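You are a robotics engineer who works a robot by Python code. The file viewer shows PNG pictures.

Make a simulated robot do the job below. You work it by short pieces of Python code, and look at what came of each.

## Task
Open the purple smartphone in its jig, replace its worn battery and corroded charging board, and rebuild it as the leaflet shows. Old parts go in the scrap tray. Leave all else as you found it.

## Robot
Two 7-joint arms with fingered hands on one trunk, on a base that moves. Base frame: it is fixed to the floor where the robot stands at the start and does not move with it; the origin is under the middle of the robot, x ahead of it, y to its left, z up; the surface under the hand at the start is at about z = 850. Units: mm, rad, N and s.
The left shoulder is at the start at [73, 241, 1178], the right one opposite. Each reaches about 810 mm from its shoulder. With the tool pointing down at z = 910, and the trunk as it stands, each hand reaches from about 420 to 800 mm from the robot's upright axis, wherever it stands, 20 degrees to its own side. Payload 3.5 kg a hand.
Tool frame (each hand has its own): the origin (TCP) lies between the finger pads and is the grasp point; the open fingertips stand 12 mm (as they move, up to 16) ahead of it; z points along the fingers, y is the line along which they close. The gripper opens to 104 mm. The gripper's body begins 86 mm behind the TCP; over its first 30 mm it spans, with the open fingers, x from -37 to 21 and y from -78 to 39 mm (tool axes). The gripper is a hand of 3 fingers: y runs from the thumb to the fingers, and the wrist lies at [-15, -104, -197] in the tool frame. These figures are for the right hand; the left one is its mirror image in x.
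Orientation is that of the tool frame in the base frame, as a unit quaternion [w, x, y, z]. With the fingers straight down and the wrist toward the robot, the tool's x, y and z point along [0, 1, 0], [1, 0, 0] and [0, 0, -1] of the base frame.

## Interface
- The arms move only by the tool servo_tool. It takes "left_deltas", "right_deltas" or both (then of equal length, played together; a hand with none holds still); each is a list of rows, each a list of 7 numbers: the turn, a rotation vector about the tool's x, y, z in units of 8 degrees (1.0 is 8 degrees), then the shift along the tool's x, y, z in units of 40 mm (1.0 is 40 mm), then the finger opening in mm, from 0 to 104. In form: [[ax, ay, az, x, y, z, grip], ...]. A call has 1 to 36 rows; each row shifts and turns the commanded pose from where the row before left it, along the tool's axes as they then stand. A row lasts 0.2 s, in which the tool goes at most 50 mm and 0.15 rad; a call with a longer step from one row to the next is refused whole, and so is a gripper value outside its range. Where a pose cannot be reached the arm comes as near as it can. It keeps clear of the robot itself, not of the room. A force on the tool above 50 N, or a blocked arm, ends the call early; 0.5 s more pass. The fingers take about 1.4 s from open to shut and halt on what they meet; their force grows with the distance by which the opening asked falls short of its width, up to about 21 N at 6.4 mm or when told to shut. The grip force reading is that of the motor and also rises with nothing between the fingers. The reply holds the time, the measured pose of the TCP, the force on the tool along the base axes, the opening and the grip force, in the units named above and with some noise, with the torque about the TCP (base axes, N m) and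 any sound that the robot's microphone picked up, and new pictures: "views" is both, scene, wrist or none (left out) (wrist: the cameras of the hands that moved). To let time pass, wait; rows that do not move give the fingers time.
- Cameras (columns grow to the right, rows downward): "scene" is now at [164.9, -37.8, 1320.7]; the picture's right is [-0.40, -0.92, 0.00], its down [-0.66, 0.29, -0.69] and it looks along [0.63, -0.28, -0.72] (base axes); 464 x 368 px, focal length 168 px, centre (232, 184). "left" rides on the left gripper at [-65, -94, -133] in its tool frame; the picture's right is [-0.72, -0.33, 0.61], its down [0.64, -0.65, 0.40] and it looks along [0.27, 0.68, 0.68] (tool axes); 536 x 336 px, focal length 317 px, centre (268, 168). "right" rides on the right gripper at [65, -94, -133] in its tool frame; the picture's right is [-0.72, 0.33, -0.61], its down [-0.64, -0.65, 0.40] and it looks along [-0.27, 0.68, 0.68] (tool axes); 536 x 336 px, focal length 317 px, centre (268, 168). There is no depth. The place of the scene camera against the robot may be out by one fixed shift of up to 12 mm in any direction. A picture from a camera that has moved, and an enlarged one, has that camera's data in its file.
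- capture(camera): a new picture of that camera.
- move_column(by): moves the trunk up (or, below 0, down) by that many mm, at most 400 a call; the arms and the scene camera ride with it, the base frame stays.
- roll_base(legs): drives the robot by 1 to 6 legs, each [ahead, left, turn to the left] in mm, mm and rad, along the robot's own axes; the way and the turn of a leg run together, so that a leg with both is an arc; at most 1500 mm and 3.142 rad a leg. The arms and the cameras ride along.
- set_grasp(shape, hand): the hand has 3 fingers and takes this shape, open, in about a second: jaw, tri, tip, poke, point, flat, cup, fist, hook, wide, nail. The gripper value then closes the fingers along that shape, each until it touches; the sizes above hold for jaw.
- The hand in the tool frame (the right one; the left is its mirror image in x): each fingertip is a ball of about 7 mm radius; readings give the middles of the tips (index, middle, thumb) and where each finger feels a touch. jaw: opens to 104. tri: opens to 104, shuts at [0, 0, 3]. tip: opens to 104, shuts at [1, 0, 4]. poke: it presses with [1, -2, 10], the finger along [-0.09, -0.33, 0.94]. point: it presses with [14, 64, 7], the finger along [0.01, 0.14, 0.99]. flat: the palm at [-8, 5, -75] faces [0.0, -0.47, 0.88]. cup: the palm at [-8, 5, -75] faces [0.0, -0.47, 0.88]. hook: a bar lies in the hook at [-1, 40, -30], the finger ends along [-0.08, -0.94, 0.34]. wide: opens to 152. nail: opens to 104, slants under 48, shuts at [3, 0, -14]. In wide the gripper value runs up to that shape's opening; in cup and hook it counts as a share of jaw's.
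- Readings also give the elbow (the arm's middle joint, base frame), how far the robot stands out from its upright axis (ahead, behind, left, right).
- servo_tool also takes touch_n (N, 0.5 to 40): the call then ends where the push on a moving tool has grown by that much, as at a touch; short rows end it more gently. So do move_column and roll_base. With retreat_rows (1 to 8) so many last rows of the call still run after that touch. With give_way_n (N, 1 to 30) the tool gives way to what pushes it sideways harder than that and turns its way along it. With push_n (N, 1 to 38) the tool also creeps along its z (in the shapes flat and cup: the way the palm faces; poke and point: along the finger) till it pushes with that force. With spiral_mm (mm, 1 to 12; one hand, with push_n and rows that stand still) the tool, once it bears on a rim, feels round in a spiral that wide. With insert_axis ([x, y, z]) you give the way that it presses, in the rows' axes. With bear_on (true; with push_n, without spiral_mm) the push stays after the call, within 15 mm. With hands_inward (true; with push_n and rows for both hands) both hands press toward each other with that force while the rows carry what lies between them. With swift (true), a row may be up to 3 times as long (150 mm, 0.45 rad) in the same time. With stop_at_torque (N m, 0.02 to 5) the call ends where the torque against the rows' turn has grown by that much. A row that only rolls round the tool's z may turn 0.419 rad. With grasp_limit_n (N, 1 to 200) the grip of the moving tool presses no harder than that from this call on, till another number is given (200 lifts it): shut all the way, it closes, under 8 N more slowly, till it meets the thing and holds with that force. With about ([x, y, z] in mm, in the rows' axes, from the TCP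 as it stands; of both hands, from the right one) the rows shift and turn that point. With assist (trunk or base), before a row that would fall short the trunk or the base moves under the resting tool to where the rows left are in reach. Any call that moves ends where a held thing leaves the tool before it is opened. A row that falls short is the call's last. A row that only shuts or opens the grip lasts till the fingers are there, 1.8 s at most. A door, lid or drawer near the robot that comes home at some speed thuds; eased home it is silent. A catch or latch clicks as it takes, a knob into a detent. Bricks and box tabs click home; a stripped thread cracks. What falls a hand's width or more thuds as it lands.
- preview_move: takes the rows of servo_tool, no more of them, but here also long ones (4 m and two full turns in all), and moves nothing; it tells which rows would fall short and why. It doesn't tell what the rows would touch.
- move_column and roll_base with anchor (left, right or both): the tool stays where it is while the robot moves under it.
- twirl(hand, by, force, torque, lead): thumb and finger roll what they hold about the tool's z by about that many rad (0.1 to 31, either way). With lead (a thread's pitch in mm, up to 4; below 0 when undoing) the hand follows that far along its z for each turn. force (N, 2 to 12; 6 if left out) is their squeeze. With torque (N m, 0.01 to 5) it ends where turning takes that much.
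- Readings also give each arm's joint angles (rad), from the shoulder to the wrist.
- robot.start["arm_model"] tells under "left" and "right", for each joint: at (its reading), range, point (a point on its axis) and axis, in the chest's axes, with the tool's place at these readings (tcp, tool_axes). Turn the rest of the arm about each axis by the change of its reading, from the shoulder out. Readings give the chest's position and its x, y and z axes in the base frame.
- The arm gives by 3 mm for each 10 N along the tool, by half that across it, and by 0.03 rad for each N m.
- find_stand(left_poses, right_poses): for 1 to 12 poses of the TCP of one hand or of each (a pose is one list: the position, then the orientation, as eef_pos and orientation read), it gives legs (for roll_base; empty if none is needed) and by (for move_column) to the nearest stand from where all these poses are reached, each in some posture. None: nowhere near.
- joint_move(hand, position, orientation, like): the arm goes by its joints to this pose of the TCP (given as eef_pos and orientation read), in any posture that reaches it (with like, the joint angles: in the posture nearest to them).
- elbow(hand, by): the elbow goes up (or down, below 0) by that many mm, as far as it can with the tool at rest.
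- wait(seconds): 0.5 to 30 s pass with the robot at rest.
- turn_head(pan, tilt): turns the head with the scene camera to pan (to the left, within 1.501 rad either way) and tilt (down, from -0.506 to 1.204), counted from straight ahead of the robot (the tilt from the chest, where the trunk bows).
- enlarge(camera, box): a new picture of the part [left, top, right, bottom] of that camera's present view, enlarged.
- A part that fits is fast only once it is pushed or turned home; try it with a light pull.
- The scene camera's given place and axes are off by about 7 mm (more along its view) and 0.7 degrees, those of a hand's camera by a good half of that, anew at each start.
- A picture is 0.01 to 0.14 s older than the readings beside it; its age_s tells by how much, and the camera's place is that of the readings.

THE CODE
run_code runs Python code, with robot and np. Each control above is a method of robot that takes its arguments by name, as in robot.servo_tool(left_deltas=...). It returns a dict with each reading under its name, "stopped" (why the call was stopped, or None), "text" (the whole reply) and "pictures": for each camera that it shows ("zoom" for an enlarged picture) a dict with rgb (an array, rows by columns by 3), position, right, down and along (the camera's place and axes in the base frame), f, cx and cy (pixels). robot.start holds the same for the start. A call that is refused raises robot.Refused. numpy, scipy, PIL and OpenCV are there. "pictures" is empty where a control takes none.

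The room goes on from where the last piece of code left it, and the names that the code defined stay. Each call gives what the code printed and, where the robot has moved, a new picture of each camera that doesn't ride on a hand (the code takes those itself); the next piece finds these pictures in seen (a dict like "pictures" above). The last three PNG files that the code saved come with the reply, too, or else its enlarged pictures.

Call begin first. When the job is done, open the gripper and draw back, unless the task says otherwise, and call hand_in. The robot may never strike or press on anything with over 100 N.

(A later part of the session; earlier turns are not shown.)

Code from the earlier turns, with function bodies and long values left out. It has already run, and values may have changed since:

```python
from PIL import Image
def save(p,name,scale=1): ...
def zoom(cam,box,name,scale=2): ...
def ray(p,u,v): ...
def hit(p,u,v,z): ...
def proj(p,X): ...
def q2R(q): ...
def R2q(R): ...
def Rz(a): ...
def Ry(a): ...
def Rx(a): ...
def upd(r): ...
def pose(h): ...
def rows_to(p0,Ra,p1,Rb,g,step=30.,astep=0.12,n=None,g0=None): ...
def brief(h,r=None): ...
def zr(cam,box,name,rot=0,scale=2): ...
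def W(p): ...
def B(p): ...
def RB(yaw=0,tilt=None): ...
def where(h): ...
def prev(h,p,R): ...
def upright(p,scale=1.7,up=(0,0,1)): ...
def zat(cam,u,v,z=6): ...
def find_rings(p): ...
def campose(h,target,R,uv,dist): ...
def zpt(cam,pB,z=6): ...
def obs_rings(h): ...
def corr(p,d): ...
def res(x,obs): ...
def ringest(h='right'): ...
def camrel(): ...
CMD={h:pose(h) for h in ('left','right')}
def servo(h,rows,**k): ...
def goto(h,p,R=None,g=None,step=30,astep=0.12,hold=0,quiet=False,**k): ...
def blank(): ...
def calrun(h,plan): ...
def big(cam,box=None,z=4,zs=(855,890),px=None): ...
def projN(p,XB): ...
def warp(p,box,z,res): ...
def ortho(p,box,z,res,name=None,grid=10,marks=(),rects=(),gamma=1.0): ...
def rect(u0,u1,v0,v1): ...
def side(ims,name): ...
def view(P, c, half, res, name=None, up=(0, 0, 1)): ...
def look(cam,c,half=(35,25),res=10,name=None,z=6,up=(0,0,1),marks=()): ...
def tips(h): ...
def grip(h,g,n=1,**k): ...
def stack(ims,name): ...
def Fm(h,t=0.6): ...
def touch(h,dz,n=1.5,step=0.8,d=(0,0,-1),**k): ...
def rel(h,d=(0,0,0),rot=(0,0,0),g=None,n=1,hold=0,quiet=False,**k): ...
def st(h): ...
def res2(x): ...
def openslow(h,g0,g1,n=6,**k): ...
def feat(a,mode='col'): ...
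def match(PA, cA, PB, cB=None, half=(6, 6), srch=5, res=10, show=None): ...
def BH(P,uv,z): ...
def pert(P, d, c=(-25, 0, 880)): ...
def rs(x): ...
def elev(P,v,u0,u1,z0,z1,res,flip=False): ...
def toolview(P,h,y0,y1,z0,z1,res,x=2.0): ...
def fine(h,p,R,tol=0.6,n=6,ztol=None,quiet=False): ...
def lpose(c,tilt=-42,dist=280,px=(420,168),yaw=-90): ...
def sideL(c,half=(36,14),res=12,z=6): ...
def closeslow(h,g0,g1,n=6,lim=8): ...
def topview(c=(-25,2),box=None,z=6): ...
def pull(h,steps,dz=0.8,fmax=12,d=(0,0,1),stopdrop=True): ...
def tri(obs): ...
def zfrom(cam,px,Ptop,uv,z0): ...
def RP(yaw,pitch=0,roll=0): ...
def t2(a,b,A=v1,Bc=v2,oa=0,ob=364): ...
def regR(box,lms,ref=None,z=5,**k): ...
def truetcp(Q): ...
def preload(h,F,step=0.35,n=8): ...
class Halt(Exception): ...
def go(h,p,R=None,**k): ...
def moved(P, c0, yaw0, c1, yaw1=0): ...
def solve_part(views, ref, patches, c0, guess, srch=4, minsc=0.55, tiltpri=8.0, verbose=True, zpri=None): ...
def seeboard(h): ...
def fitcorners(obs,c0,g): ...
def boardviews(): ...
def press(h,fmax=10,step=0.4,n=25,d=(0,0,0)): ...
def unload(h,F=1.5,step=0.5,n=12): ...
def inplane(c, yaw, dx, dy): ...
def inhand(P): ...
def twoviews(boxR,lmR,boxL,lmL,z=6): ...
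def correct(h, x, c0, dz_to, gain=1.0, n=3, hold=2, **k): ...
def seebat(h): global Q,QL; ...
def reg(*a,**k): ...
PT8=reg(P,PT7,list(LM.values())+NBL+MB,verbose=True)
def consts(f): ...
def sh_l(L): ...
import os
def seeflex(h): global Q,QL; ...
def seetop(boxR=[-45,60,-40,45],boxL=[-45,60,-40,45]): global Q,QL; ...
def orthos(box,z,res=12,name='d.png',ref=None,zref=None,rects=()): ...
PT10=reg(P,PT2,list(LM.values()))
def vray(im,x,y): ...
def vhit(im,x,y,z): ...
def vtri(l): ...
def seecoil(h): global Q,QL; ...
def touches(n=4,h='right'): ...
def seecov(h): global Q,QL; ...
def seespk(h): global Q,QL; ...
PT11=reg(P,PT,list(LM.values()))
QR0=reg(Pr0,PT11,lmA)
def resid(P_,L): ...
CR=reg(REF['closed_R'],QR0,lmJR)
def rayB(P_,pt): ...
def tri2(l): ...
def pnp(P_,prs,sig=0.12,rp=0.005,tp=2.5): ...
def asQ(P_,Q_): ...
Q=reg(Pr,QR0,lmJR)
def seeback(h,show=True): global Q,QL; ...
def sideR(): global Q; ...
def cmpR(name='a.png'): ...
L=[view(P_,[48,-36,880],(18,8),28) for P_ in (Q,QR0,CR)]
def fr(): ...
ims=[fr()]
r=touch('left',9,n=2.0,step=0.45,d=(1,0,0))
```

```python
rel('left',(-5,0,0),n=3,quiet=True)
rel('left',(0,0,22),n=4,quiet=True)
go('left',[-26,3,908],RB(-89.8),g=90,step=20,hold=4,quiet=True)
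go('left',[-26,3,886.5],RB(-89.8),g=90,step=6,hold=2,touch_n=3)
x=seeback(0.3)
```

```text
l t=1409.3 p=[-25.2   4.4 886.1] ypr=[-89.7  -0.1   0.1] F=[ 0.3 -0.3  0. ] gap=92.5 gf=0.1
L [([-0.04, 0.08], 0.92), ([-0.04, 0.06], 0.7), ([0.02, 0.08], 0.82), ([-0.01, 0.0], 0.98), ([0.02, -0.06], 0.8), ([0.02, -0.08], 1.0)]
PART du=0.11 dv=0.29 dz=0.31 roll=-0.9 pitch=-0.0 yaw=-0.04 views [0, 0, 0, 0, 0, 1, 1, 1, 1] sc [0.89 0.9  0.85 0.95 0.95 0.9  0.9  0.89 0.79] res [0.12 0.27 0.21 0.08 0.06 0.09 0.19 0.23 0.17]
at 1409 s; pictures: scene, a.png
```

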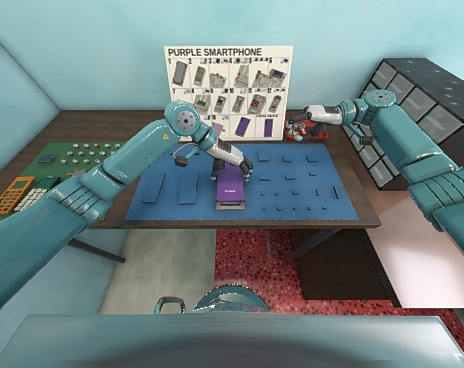

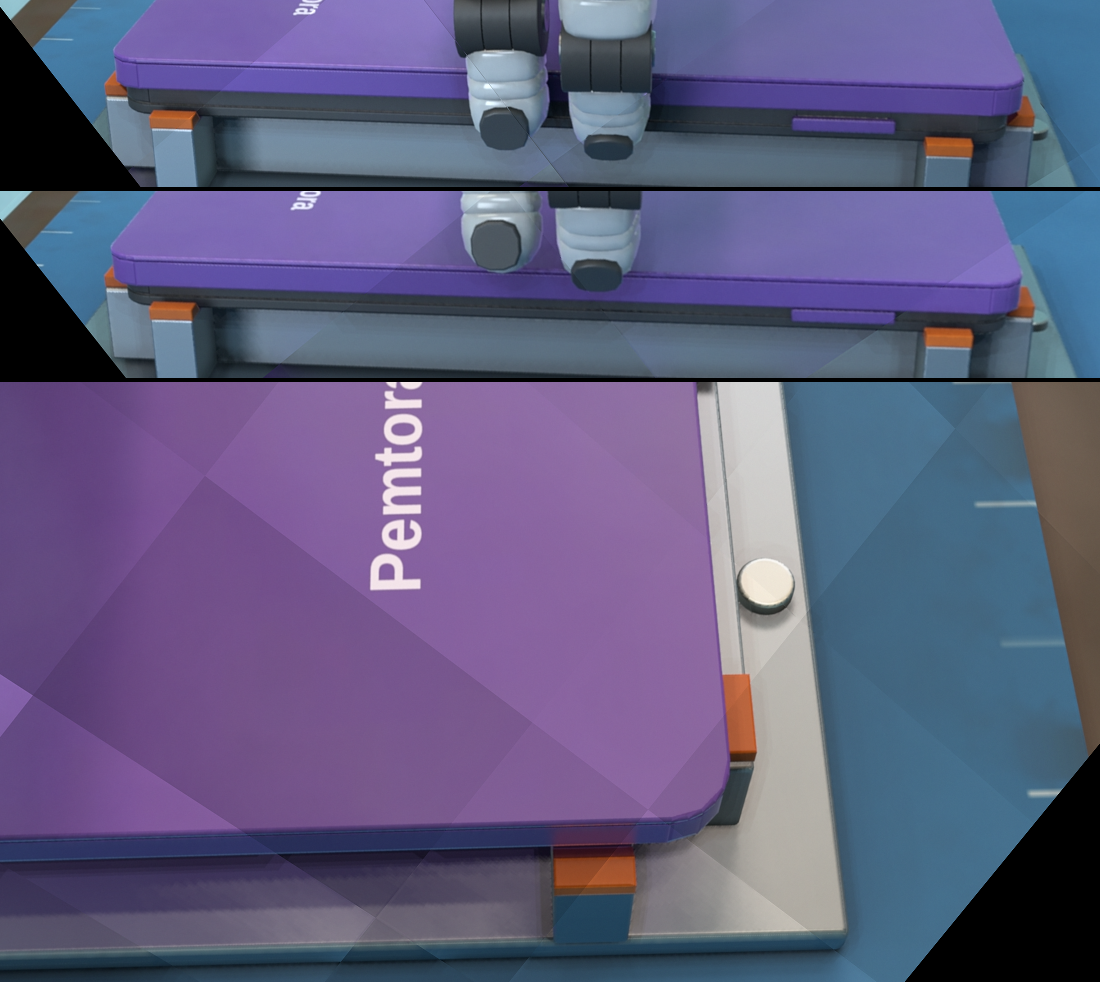

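```python
r=rel('left',(5,-4,-0.5),n=4,hold=1,touch_n=2)
r=touch('left',7,n=2.5,step=0.35,d=(0,-1,0))
print(r['stopped'],Fm('left'))
x=seeback(0,show=False)
cmpR()
```

```text
l t=1410.5 p=[-20.   -0.7 886.5] ypr=[-89.7   0.    0. ] F=[ 0.1  0.4 -0.4] gap=92.4 gf=0.0
l t=1414.9 p=[-19.8  -5.6 885.6] ypr=[-89.7   0.    0.1] F=[0.4 1.8 1.2] gap=90.8 gf=0.0 left_touch: [-, -, [0.4, -48.3, 2.5]]
None [0.16 2.6  0.39]
L [([-0.03, 0.03], 0.9), ([0.02, 0.03], 0.62), ([-0.01, 0.14], 0.8), ([-0.02, -0.05], 0.88), ([0.01, -0.11], 1.0)]
PART du=-0.17 dv=-0.53 dz=0.22 roll=-0.1 pitch=-0.0 yaw=-0.30 views [0, 0, 0, 1, 1, 1, 1] sc [0.93 0.98 0.98 0.91 0.91 0.59 0.71] res [0.1  0.1  0.21 0.12 0.22 0.17 0.11]
at 1416 s; pictures: scene, a.png
```

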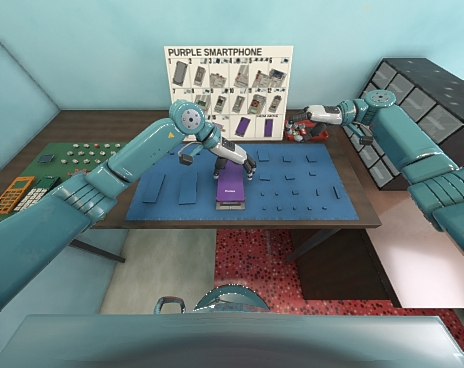

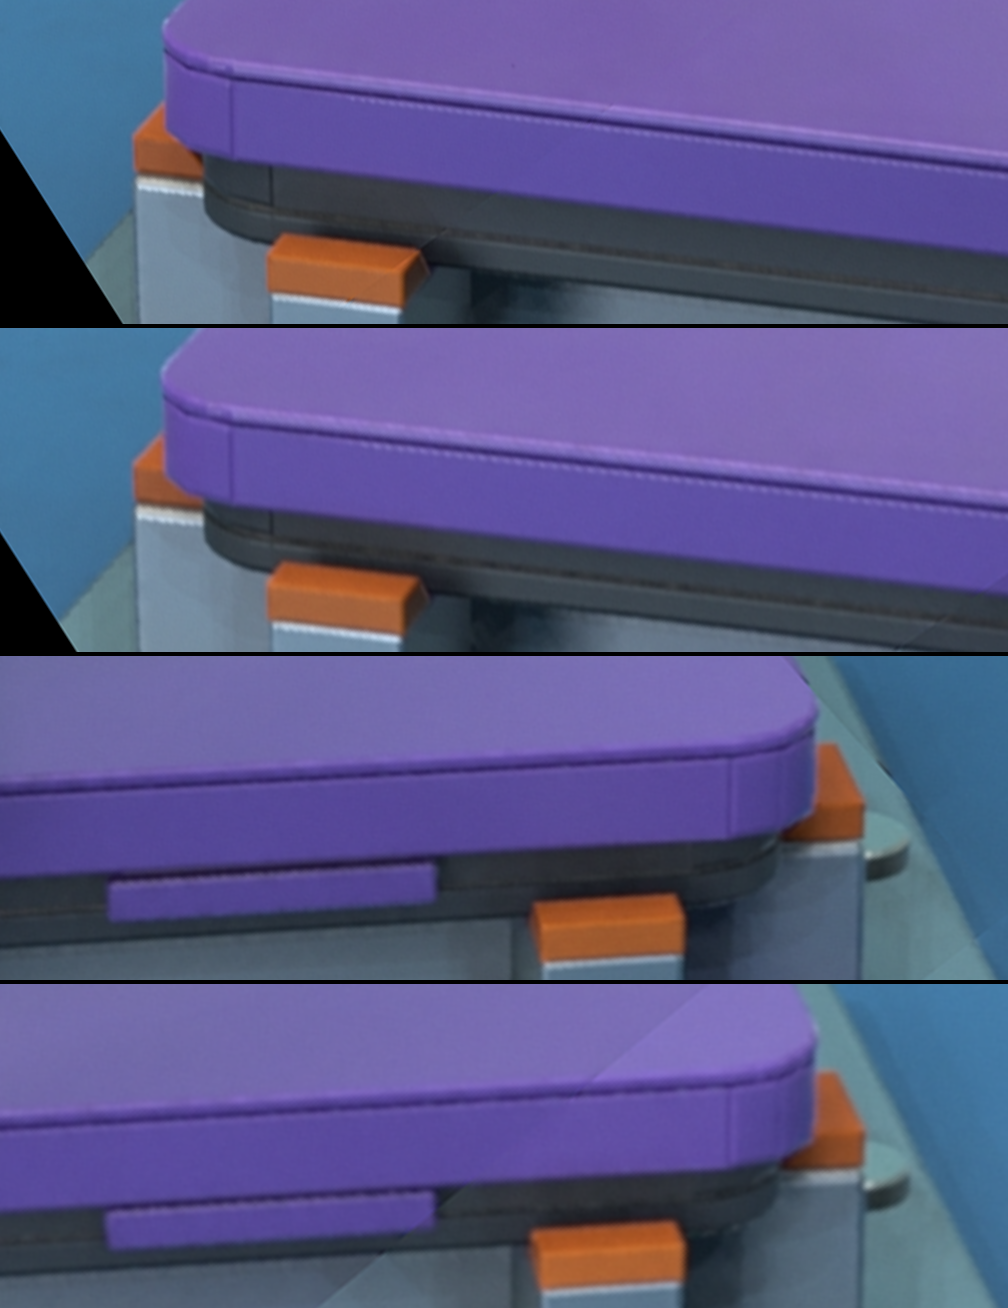

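```python
r=rel('left',(0,6,0),n=6,hold=2)
x=seeback(0,show=False)
cmpR()
```

```text
l t=1417.6 p=[-20.3  -0.2 886.8] ypr=[-89.7   0.    0. ] F=[-0.1  0.6 -0. ] gap=89.7 gf=0.0
L [([-0.03, 0.02], 0.92), ([0.01, 0.01], 0.63), ([0.03, 0.13], 0.73), ([-0.04, -0.07], 0.88), ([0.02, -0.12], 1.0)]
PART du=-0.13 dv=-0.11 dz=0.22 roll=-0.8 pitch=0.0 yaw=-0.35 views [0, 0, 0, 0, 1, 1, 1] sc [0.89 0.86 0.95 0.94 0.9  0.9  0.91] res [0.15 0.13 0.03 0.06 0.07 0.17 0.48]
at 1418 s; pictures: scene, a.png
```

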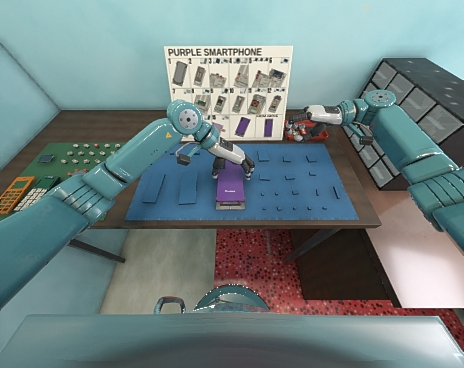

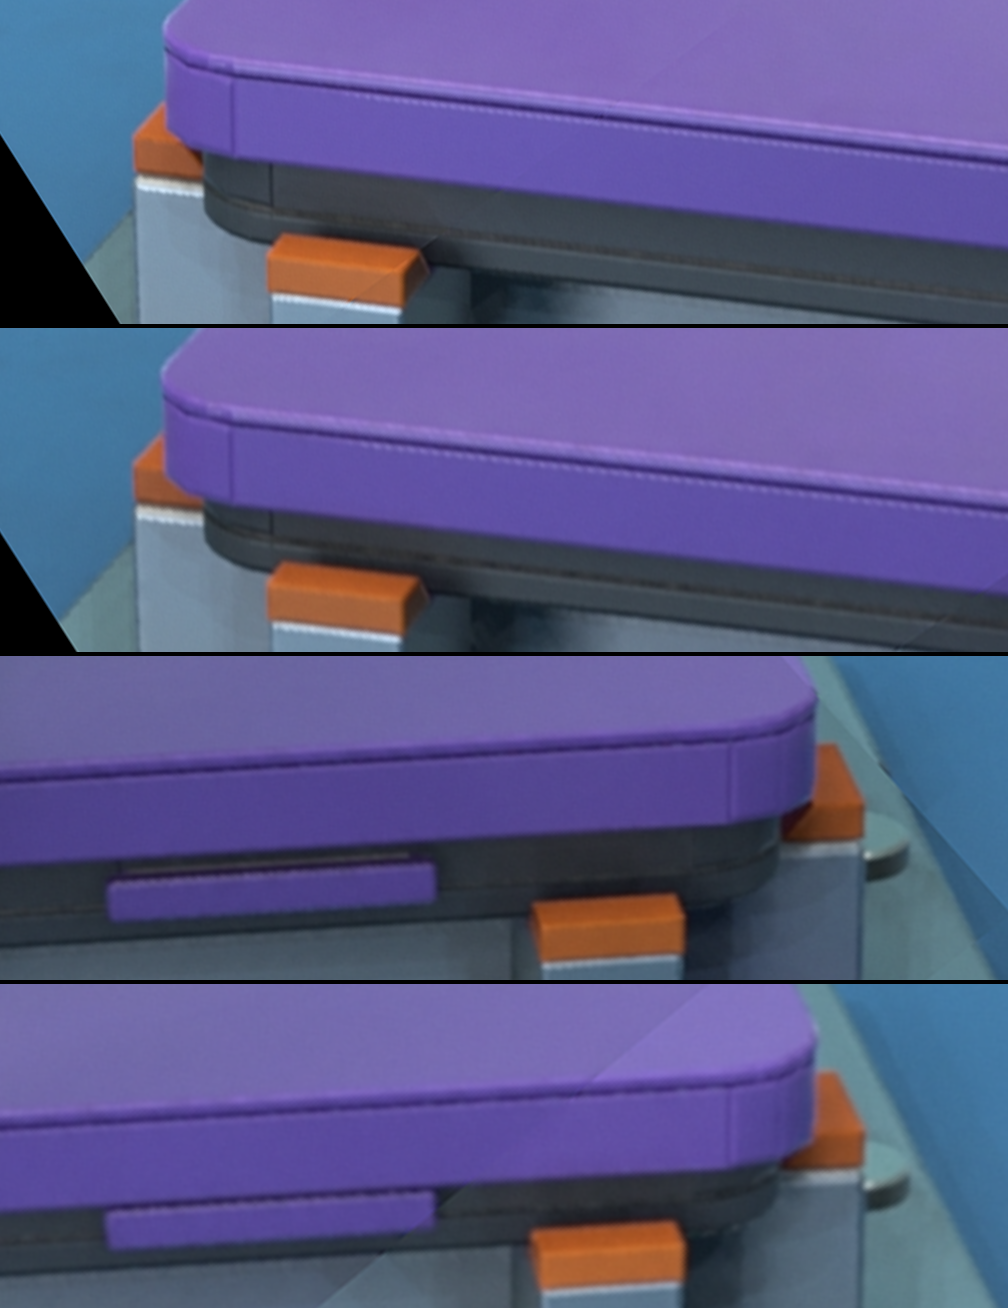

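```python
r=rel('left',(0,3,0),n=2,quiet=True)
r=rel('left',(-52,0,-0.5),n=8,hold=1,touch_n=2.5)
print(r['stopped'])
r=touch('left',9,n=2.5,step=0.35,d=(0,-1,0))
print(r['stopped'],Fm('left'))
cmpR()
```

```text
l t=1420.7 p=[-73.    2.9 884.8] ypr=[-89.7  -0.1   0.1] F=[-0.1  0.8  0.2] gap=89.4 gf=0.0
None
l t=1426.0 p=[-72.7  -4.4 885.5] ypr=[-89.7   0.    0. ] F=[-0.6  1.   0.1] gap=91.2 gf=0.1 left_touch: [-, -, [0.7, -47.2, 2.7]]
None [0.29 1.46 0.24]
at 1427 s; pictures: scene, a.png
```

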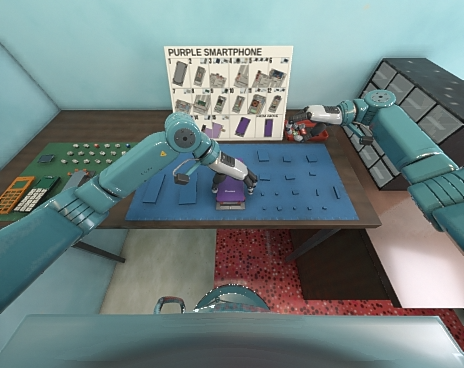

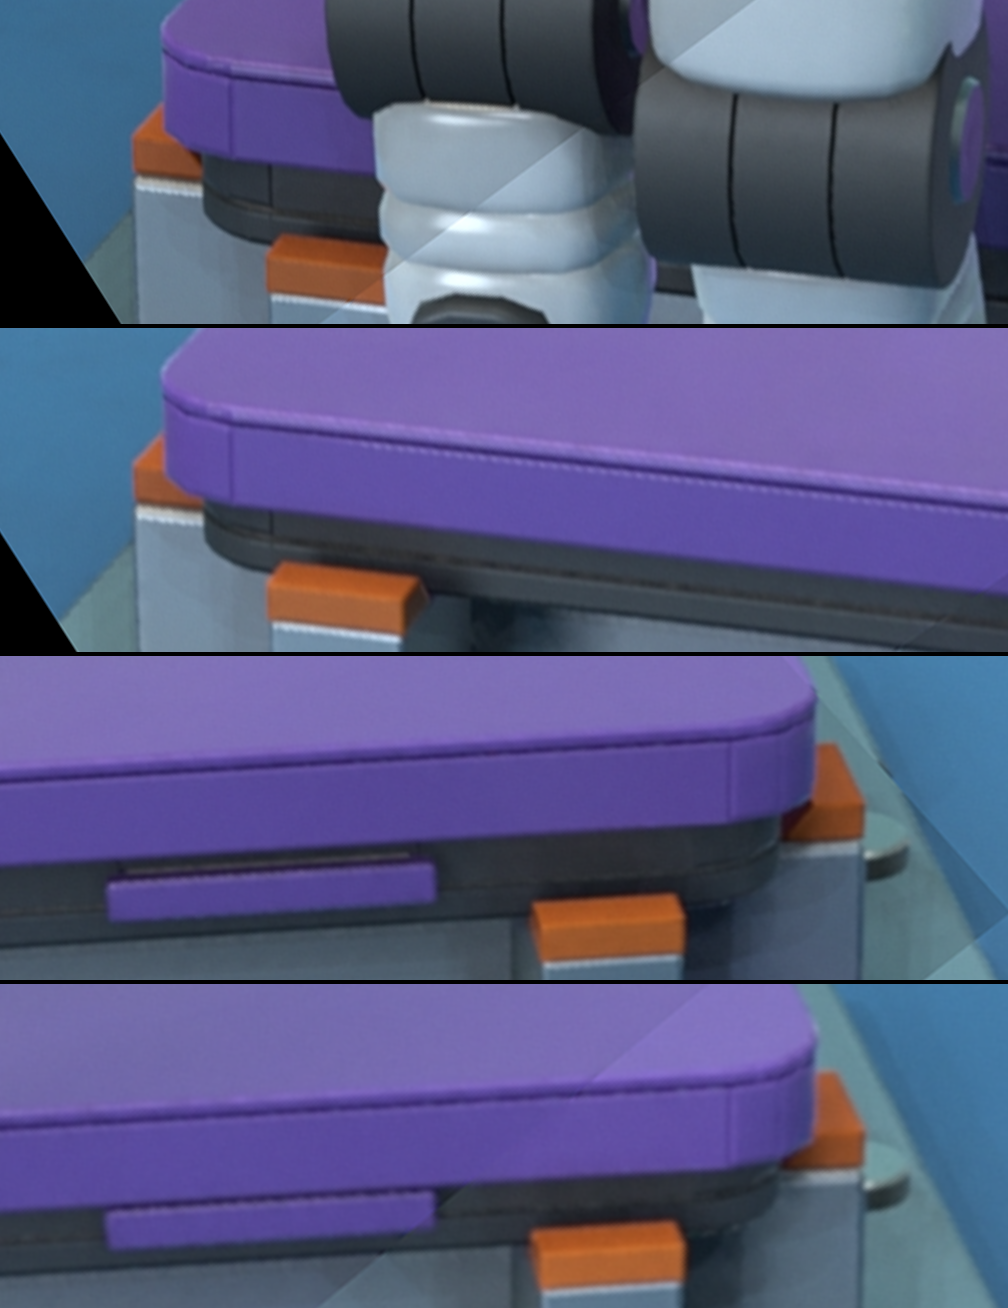

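```python
r=rel('left',(0,-1.2,0.6),n=4,hold=3)
print(np.round(r['left_mean force'],2))
cmpR('b.png')
r=rel('left',(0,8,0),n=8,hold=1)
r=rel('left',(47,0,0),n=6,hold=2)
x=seeback(0,show=False)
cmpR()
```

```text
l t=1428.5 p=[-72.2  -5.4 884.7] ypr=[-89.7   0.    0.1] F=[-0.2  4.1  0.4] gap=89.3 gf=0.0 left_touch: [-, -, [0.9, -47.9, 2.9]]
[1.17 3.96 0.43]
l t=1430.7 p=[-71.6   0.6 886.3] ypr=[-89.7   0.    0. ] F=[-1.  -0.4  0. ] gap=89.3 gf=0.1
l t=1432.3 p=[-26.7   2.1 886.6] ypr=[-89.7   0.    0. ] F=[0.4 0.1 0.1] gap=89.3 gf=0.1
L [([-0.04, 0.07], 0.93), ([-0.03, 0.06], 0.68), ([0.0, 0.09], 0.78), ([-0.01, -0.0], 0.99), ([0.01, -0.05], 0.8), ([0.02, -0.09], 1.0)]
PART du=-0.17 dv=-0.18 dz=0.29 roll=-0.9 pitch=-0.0 yaw=-0.29 views [0, 0, 0, 0, 0, 1, 1, 1, 1] sc [0.89 0.91 0.86 0.95 0.95 0.9  0.9  0.87 0.56] res [0.12 0.24 0.2  0.07 0.06 0.09 0.19 0.31 0.19]
at 1432 s; pictures: scene, b.png, a.png
```

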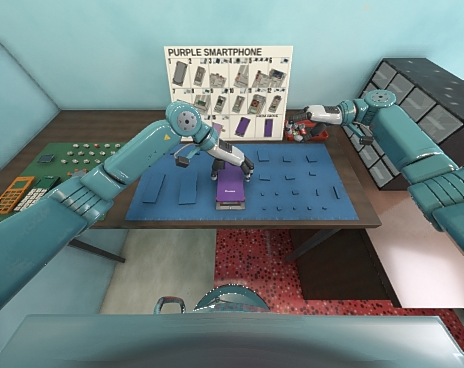

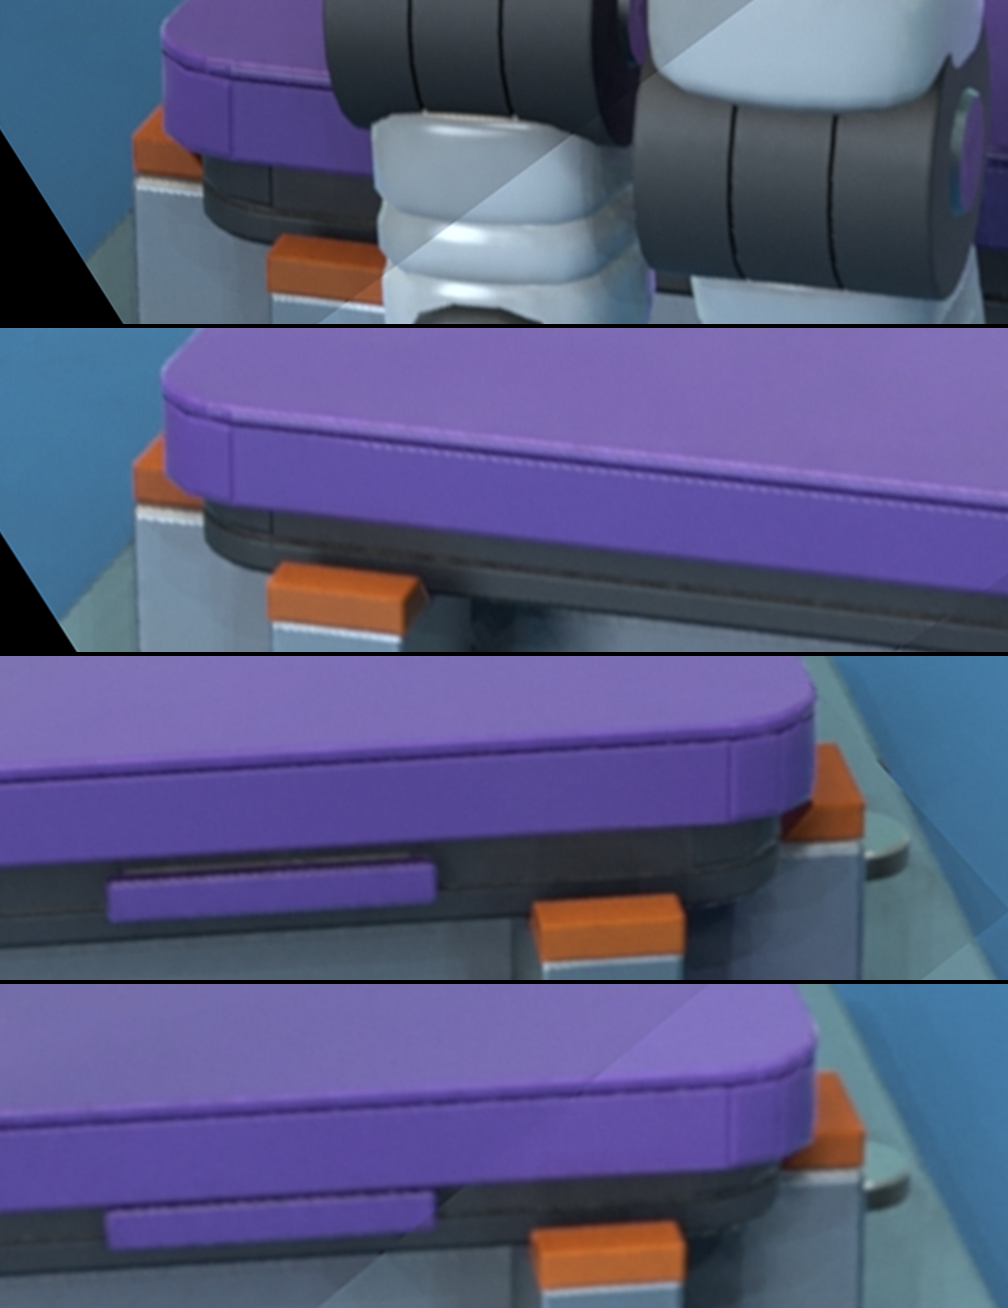

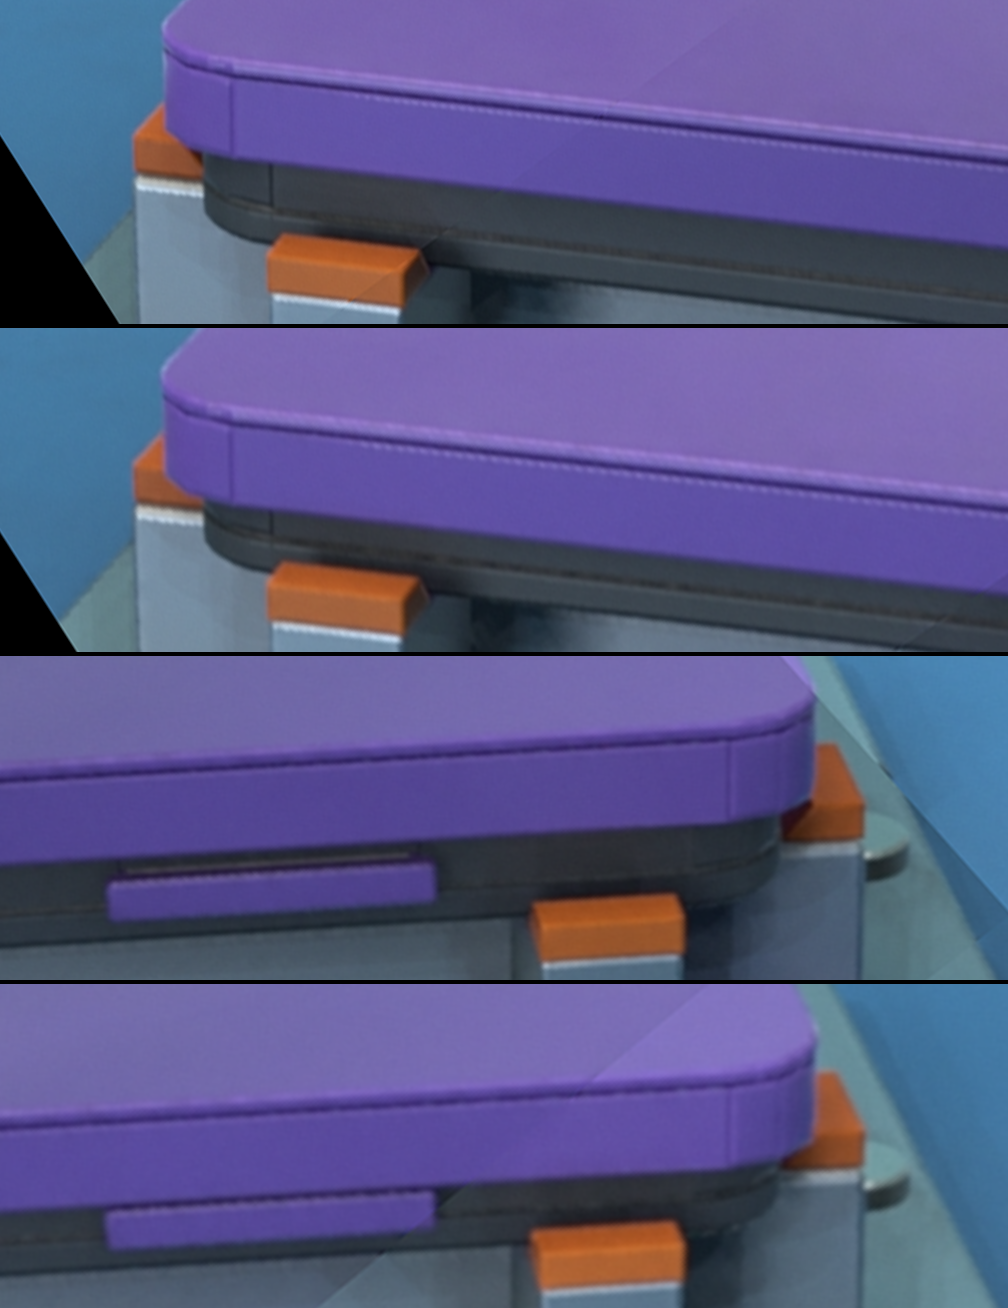

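```python
r=rel('left',(0,0,20),n=4,quiet=True)
r=grip('left',0,7,grasp_limit_n=8)
go('left',[44,0,901],RB(-90),step=14,hold=2)
r=touch('left',8,n=1.2,step=0.5)
print(r['stopped'])
r=rel('left',(0,0,0),n=5,push_n=2)
print(np.round(r['left_mean force'],2))
cmpR('b.png')
r=rel('left',(-3,0,0),n=10,hold=3,push_n=2)
print(np.round(r['left_mean force'],2))
cmpR()
```

```text
l t=1440.1 p=[ 43.3   1.6 901.5] ypr=[-89.7   0.    0. ] F=[ 0.3 -0.   0.6] gap=0.0 gf=8.5
l t=1443.4 p=[ 43.9   2.  895. ] ypr=[-89.7   0.    0. ] F=[1.2 0.6 0.3] gap=0.0 gf=7.8 TOUCHED
stopped in row 14 (left hand): the force on the tool changed by as much as was asked; the commanded pose now lies on the row's line, as far along as the tool got
l t=1444.6 p=[ 44.    1.7 894.7] ypr=[-89.7   0.    0. ] F=[ 0.1 -0.   2. ] gap=0.0 gf=8.0 heard: snap
[ 0.05 -0.05  2.  ]
l t=1447.4 p=[ 41.7   1.3 894.1] ypr=[-89.7  -0.1   0.1] F=[0.3 0.1 1.5] gap=0.0 gf=7.7
[ 0.3  -0.01  1.49]
at 1447 s; pictures: scene, b.png, a.png
```

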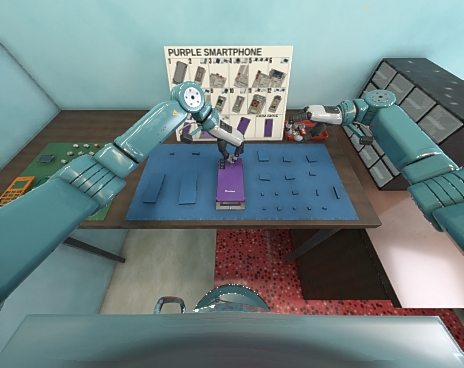

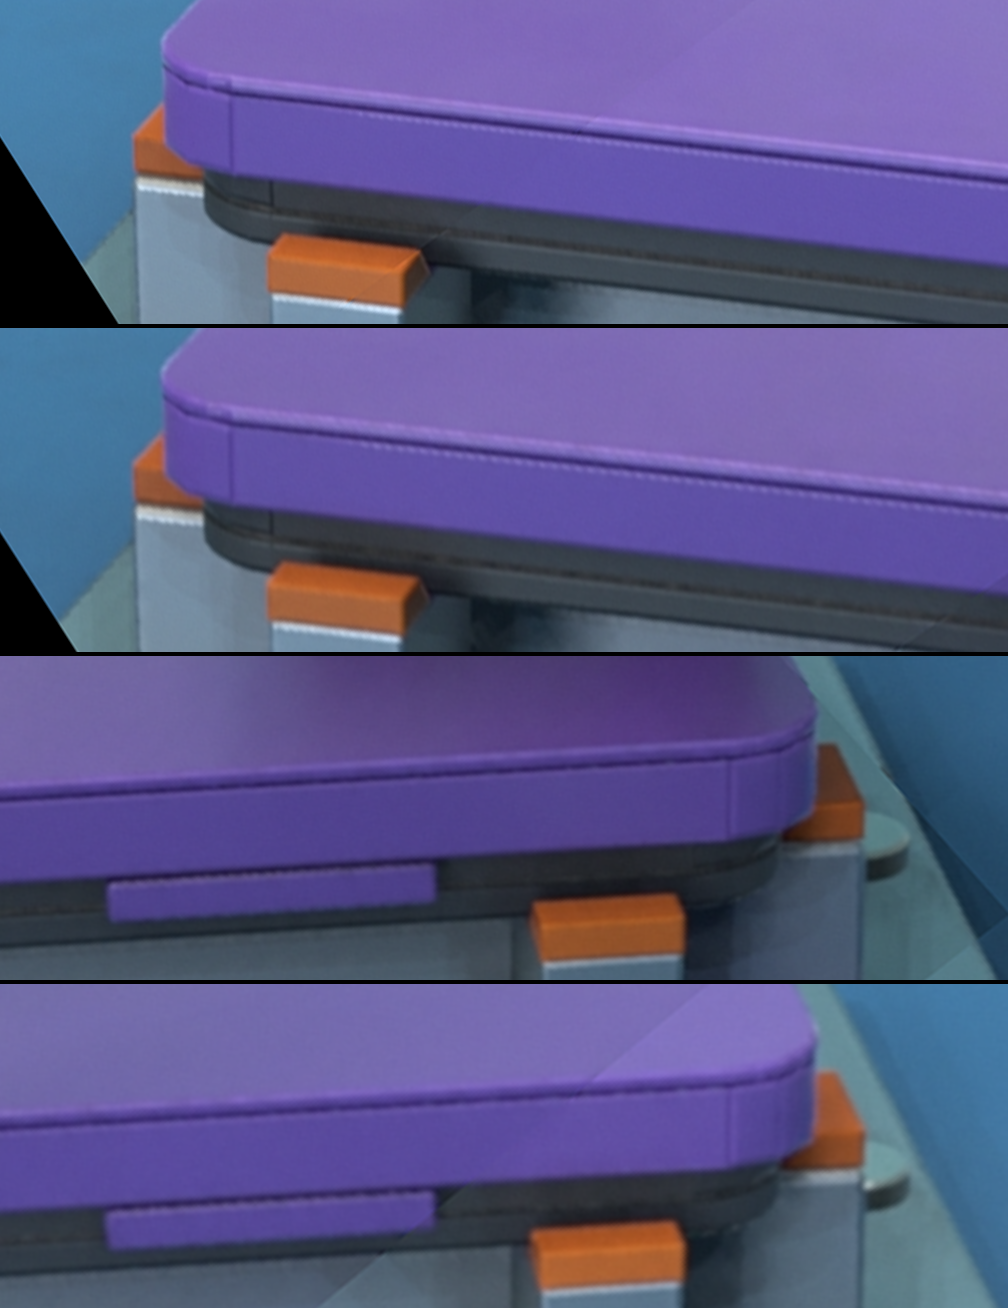

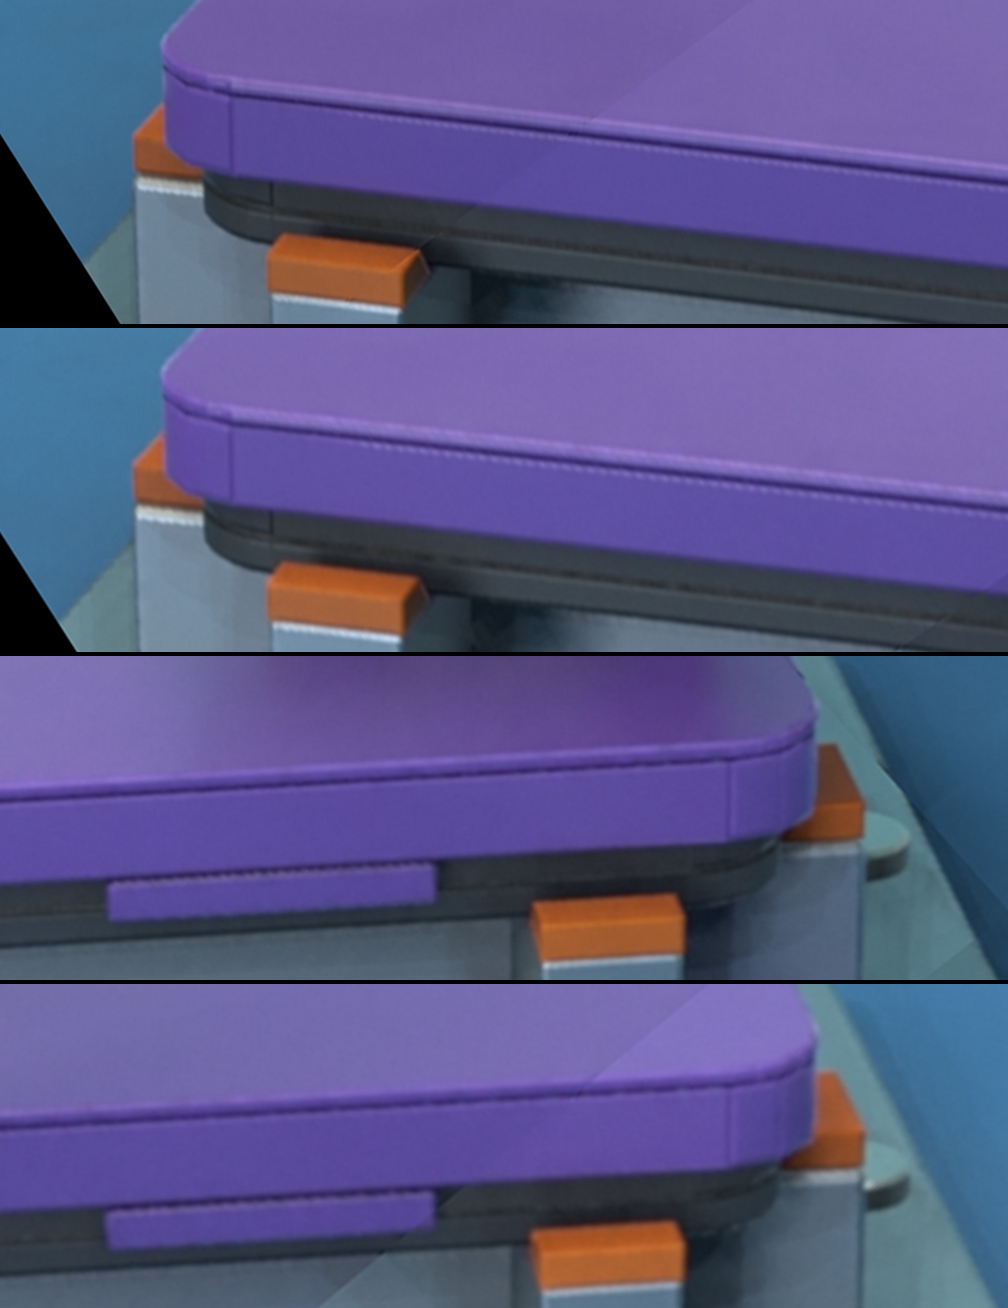

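```python
CMD['left']=pose('left')
r=rel('left',(0,0,8),n=5,hold=4)
r=robot.wait(seconds=3); print('heard' in r['text'])
go('left',[-26,3,908],RB(-89.8),g=90,step=20,hold=4)
go('left',[-26,3,890],RB(-89.8),g=90,step=6,hold=2,touch_n=3)
x=seeback(0)
cmpR('b.png')
```

```text
l t=1449.3 p=[ 41.3   1.  901.6] ypr=[-89.7  -0.1   0.1] F=[ 0.1  0.1 -0.3] gap=0.0 gf=8.1
False
l t=1454.0 p=[-26.9   3.6 908.4] ypr=[-90.1  -0.   -0.2] F=[-0.2  0.1  0. ] gap=90.8 gf=0.1
l t=1455.4 p=[-26.4   3.1 889.6] ypr=[-90.1  -0.   -0.2] F=[-0.   0.1  0.1] gap=90.8 gf=0.1
L [([-0.03, 0.04], 0.95), ([-0.02, 0.04], 0.65), ([0.01, 0.03], 0.79), ([0.0, -0.02], 0.99), ([0.01, -0.04], 0.81), ([0.03, -0.11], 1.0)]
PART du=-0.13 dv=-0.48 dz=0.25 roll=0.0 pitch=-0.1 yaw=-0.32 views [0, 0, 0, 0, 0, 1, 1, 1, 1] sc [0.98 0.98 0.96 0.98 0.99 0.91 0.92 0.9  0.64] res [0.06 0.21 0.32 0.15 0.1  0.09 0.18 0.07 0.08]
at 1455 s; pictures: scene, a.png, b.png
```

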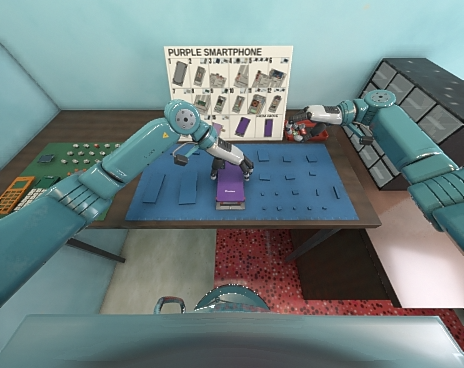

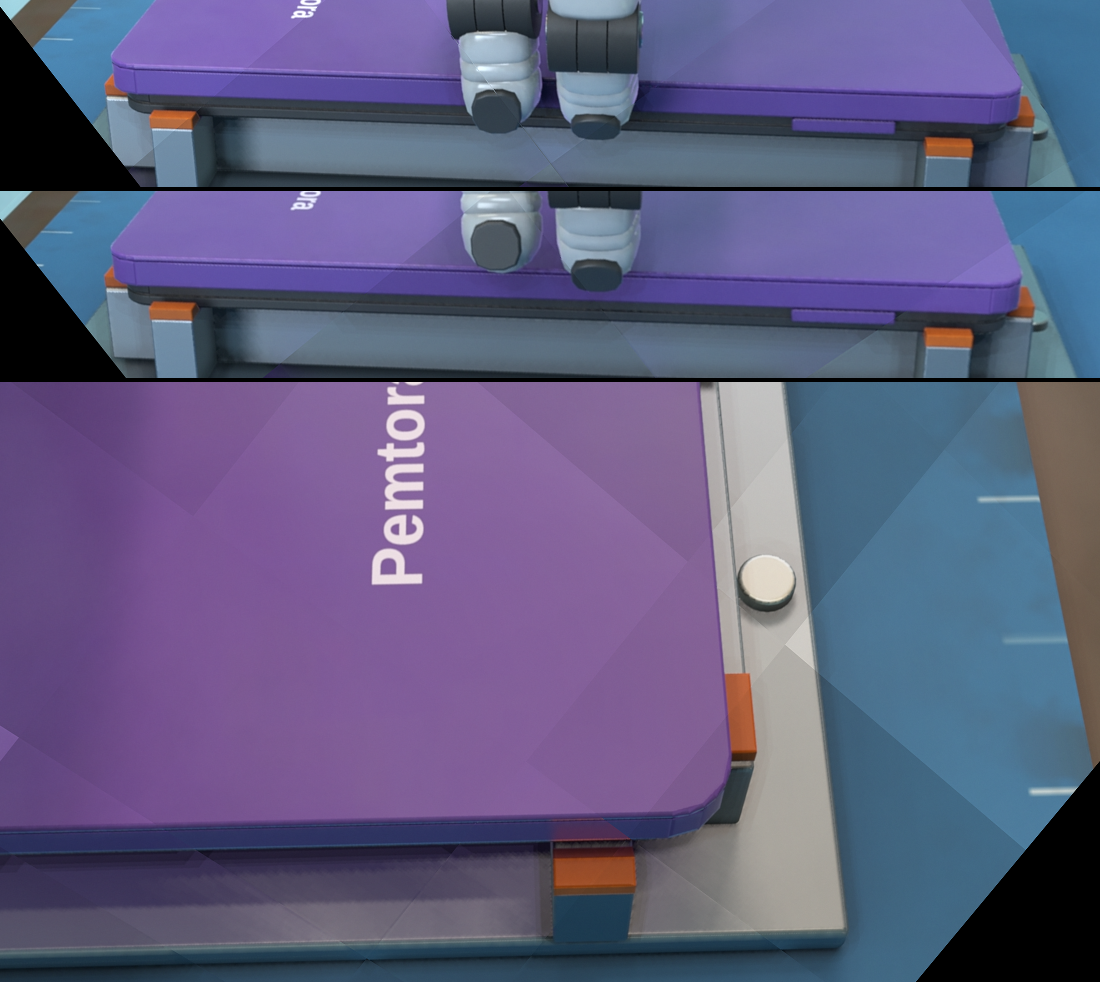

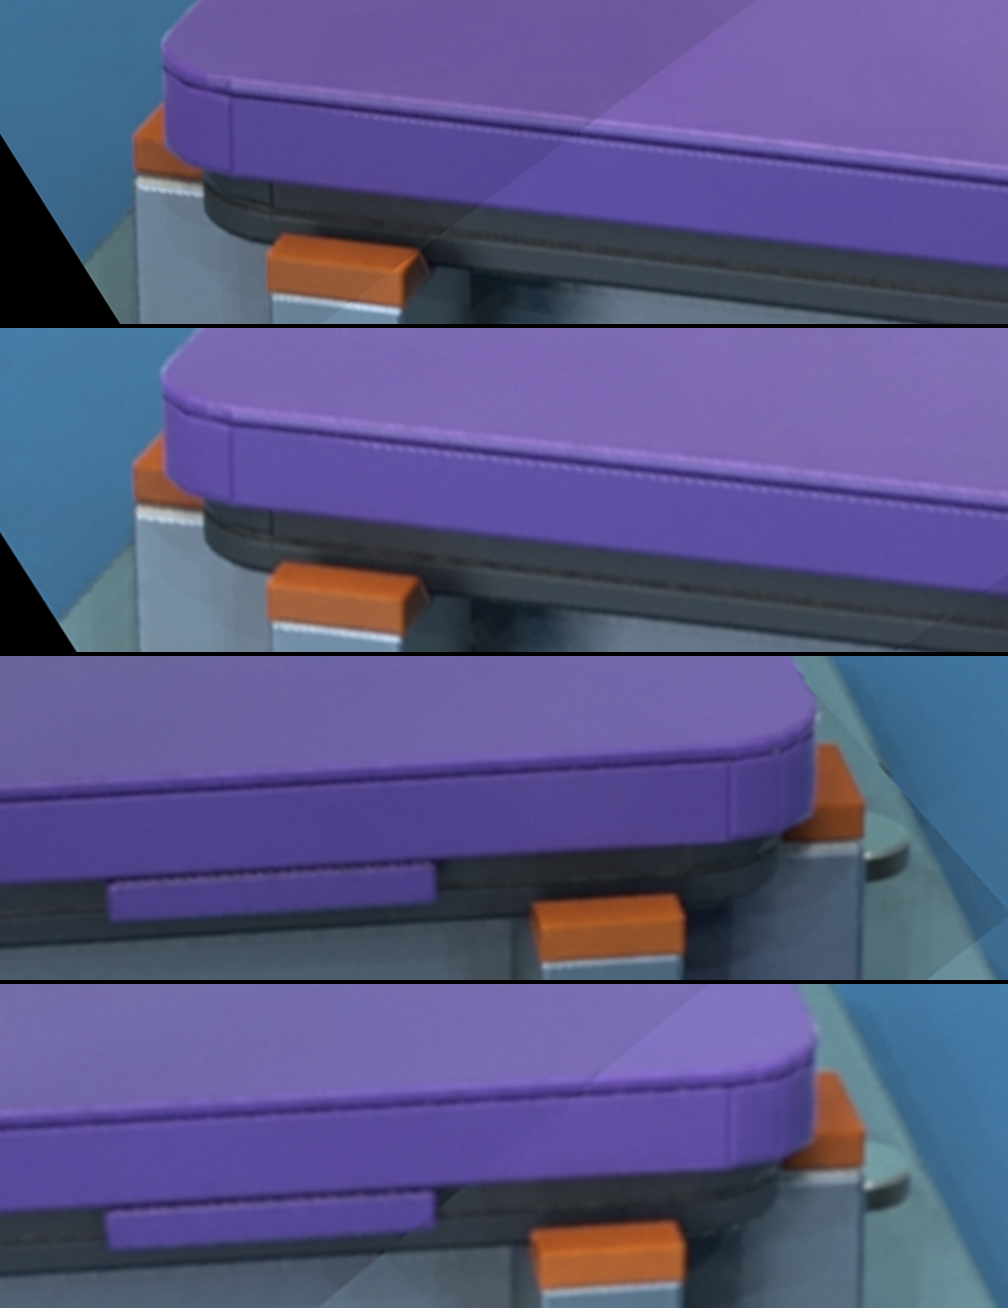

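```python
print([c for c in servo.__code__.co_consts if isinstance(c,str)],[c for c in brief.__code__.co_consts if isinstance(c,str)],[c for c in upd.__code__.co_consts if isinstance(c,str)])
go('left',[-26,3.2,885.8],RB(-90),g=84,step=3,hold=3)
r=grip('left',68,8,grasp_limit_n=8); st('left')
for i in range(8):
    r=rel('left',(0,0,0.35),n=1,hold=2)
    F=r['left_mean force']; print(np.round(F,2))
    if F[2]<-2.5 or 'heard' in r['text'] or r['stopped']: break
cmpR()
```

```text
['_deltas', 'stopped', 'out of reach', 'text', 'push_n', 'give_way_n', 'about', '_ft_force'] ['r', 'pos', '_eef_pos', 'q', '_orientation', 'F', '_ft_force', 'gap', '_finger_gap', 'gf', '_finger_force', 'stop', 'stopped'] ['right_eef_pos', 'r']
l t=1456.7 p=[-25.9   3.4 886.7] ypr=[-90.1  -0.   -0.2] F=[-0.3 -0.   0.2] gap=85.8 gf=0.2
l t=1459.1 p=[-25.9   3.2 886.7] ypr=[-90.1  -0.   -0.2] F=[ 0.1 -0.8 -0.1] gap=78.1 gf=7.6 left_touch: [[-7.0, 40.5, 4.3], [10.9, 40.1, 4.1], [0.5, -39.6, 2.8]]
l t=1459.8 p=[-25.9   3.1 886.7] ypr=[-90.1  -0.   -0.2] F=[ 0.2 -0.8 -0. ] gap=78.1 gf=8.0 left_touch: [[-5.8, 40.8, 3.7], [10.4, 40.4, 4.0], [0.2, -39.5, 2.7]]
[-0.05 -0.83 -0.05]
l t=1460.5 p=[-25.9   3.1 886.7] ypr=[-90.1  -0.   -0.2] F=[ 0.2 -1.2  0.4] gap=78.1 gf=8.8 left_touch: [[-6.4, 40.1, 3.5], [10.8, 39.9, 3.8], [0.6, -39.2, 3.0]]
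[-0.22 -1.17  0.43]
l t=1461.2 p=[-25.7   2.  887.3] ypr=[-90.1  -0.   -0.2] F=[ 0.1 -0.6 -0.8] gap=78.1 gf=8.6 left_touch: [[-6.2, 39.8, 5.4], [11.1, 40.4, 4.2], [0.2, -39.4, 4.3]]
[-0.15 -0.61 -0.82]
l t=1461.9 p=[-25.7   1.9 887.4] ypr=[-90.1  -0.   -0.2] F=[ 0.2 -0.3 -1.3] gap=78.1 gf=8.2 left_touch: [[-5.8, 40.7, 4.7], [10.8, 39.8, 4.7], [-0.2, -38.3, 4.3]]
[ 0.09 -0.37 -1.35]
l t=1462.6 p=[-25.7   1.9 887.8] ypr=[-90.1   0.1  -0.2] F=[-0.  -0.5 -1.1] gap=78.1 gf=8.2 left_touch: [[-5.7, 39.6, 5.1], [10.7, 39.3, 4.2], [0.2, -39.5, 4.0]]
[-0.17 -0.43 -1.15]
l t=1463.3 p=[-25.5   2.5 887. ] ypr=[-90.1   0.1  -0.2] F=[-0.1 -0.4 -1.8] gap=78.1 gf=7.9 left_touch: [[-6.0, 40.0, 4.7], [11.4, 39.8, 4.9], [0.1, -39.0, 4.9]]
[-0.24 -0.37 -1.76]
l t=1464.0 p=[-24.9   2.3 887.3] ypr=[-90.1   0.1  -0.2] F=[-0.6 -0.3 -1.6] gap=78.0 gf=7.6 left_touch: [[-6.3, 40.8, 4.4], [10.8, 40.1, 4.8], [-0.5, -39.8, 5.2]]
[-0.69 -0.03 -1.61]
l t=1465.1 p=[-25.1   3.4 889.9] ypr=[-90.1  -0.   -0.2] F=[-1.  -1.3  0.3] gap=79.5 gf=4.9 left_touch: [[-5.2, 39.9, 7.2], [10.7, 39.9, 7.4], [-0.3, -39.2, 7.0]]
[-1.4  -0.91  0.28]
at 1465 s; pictures: scene, a.png
```

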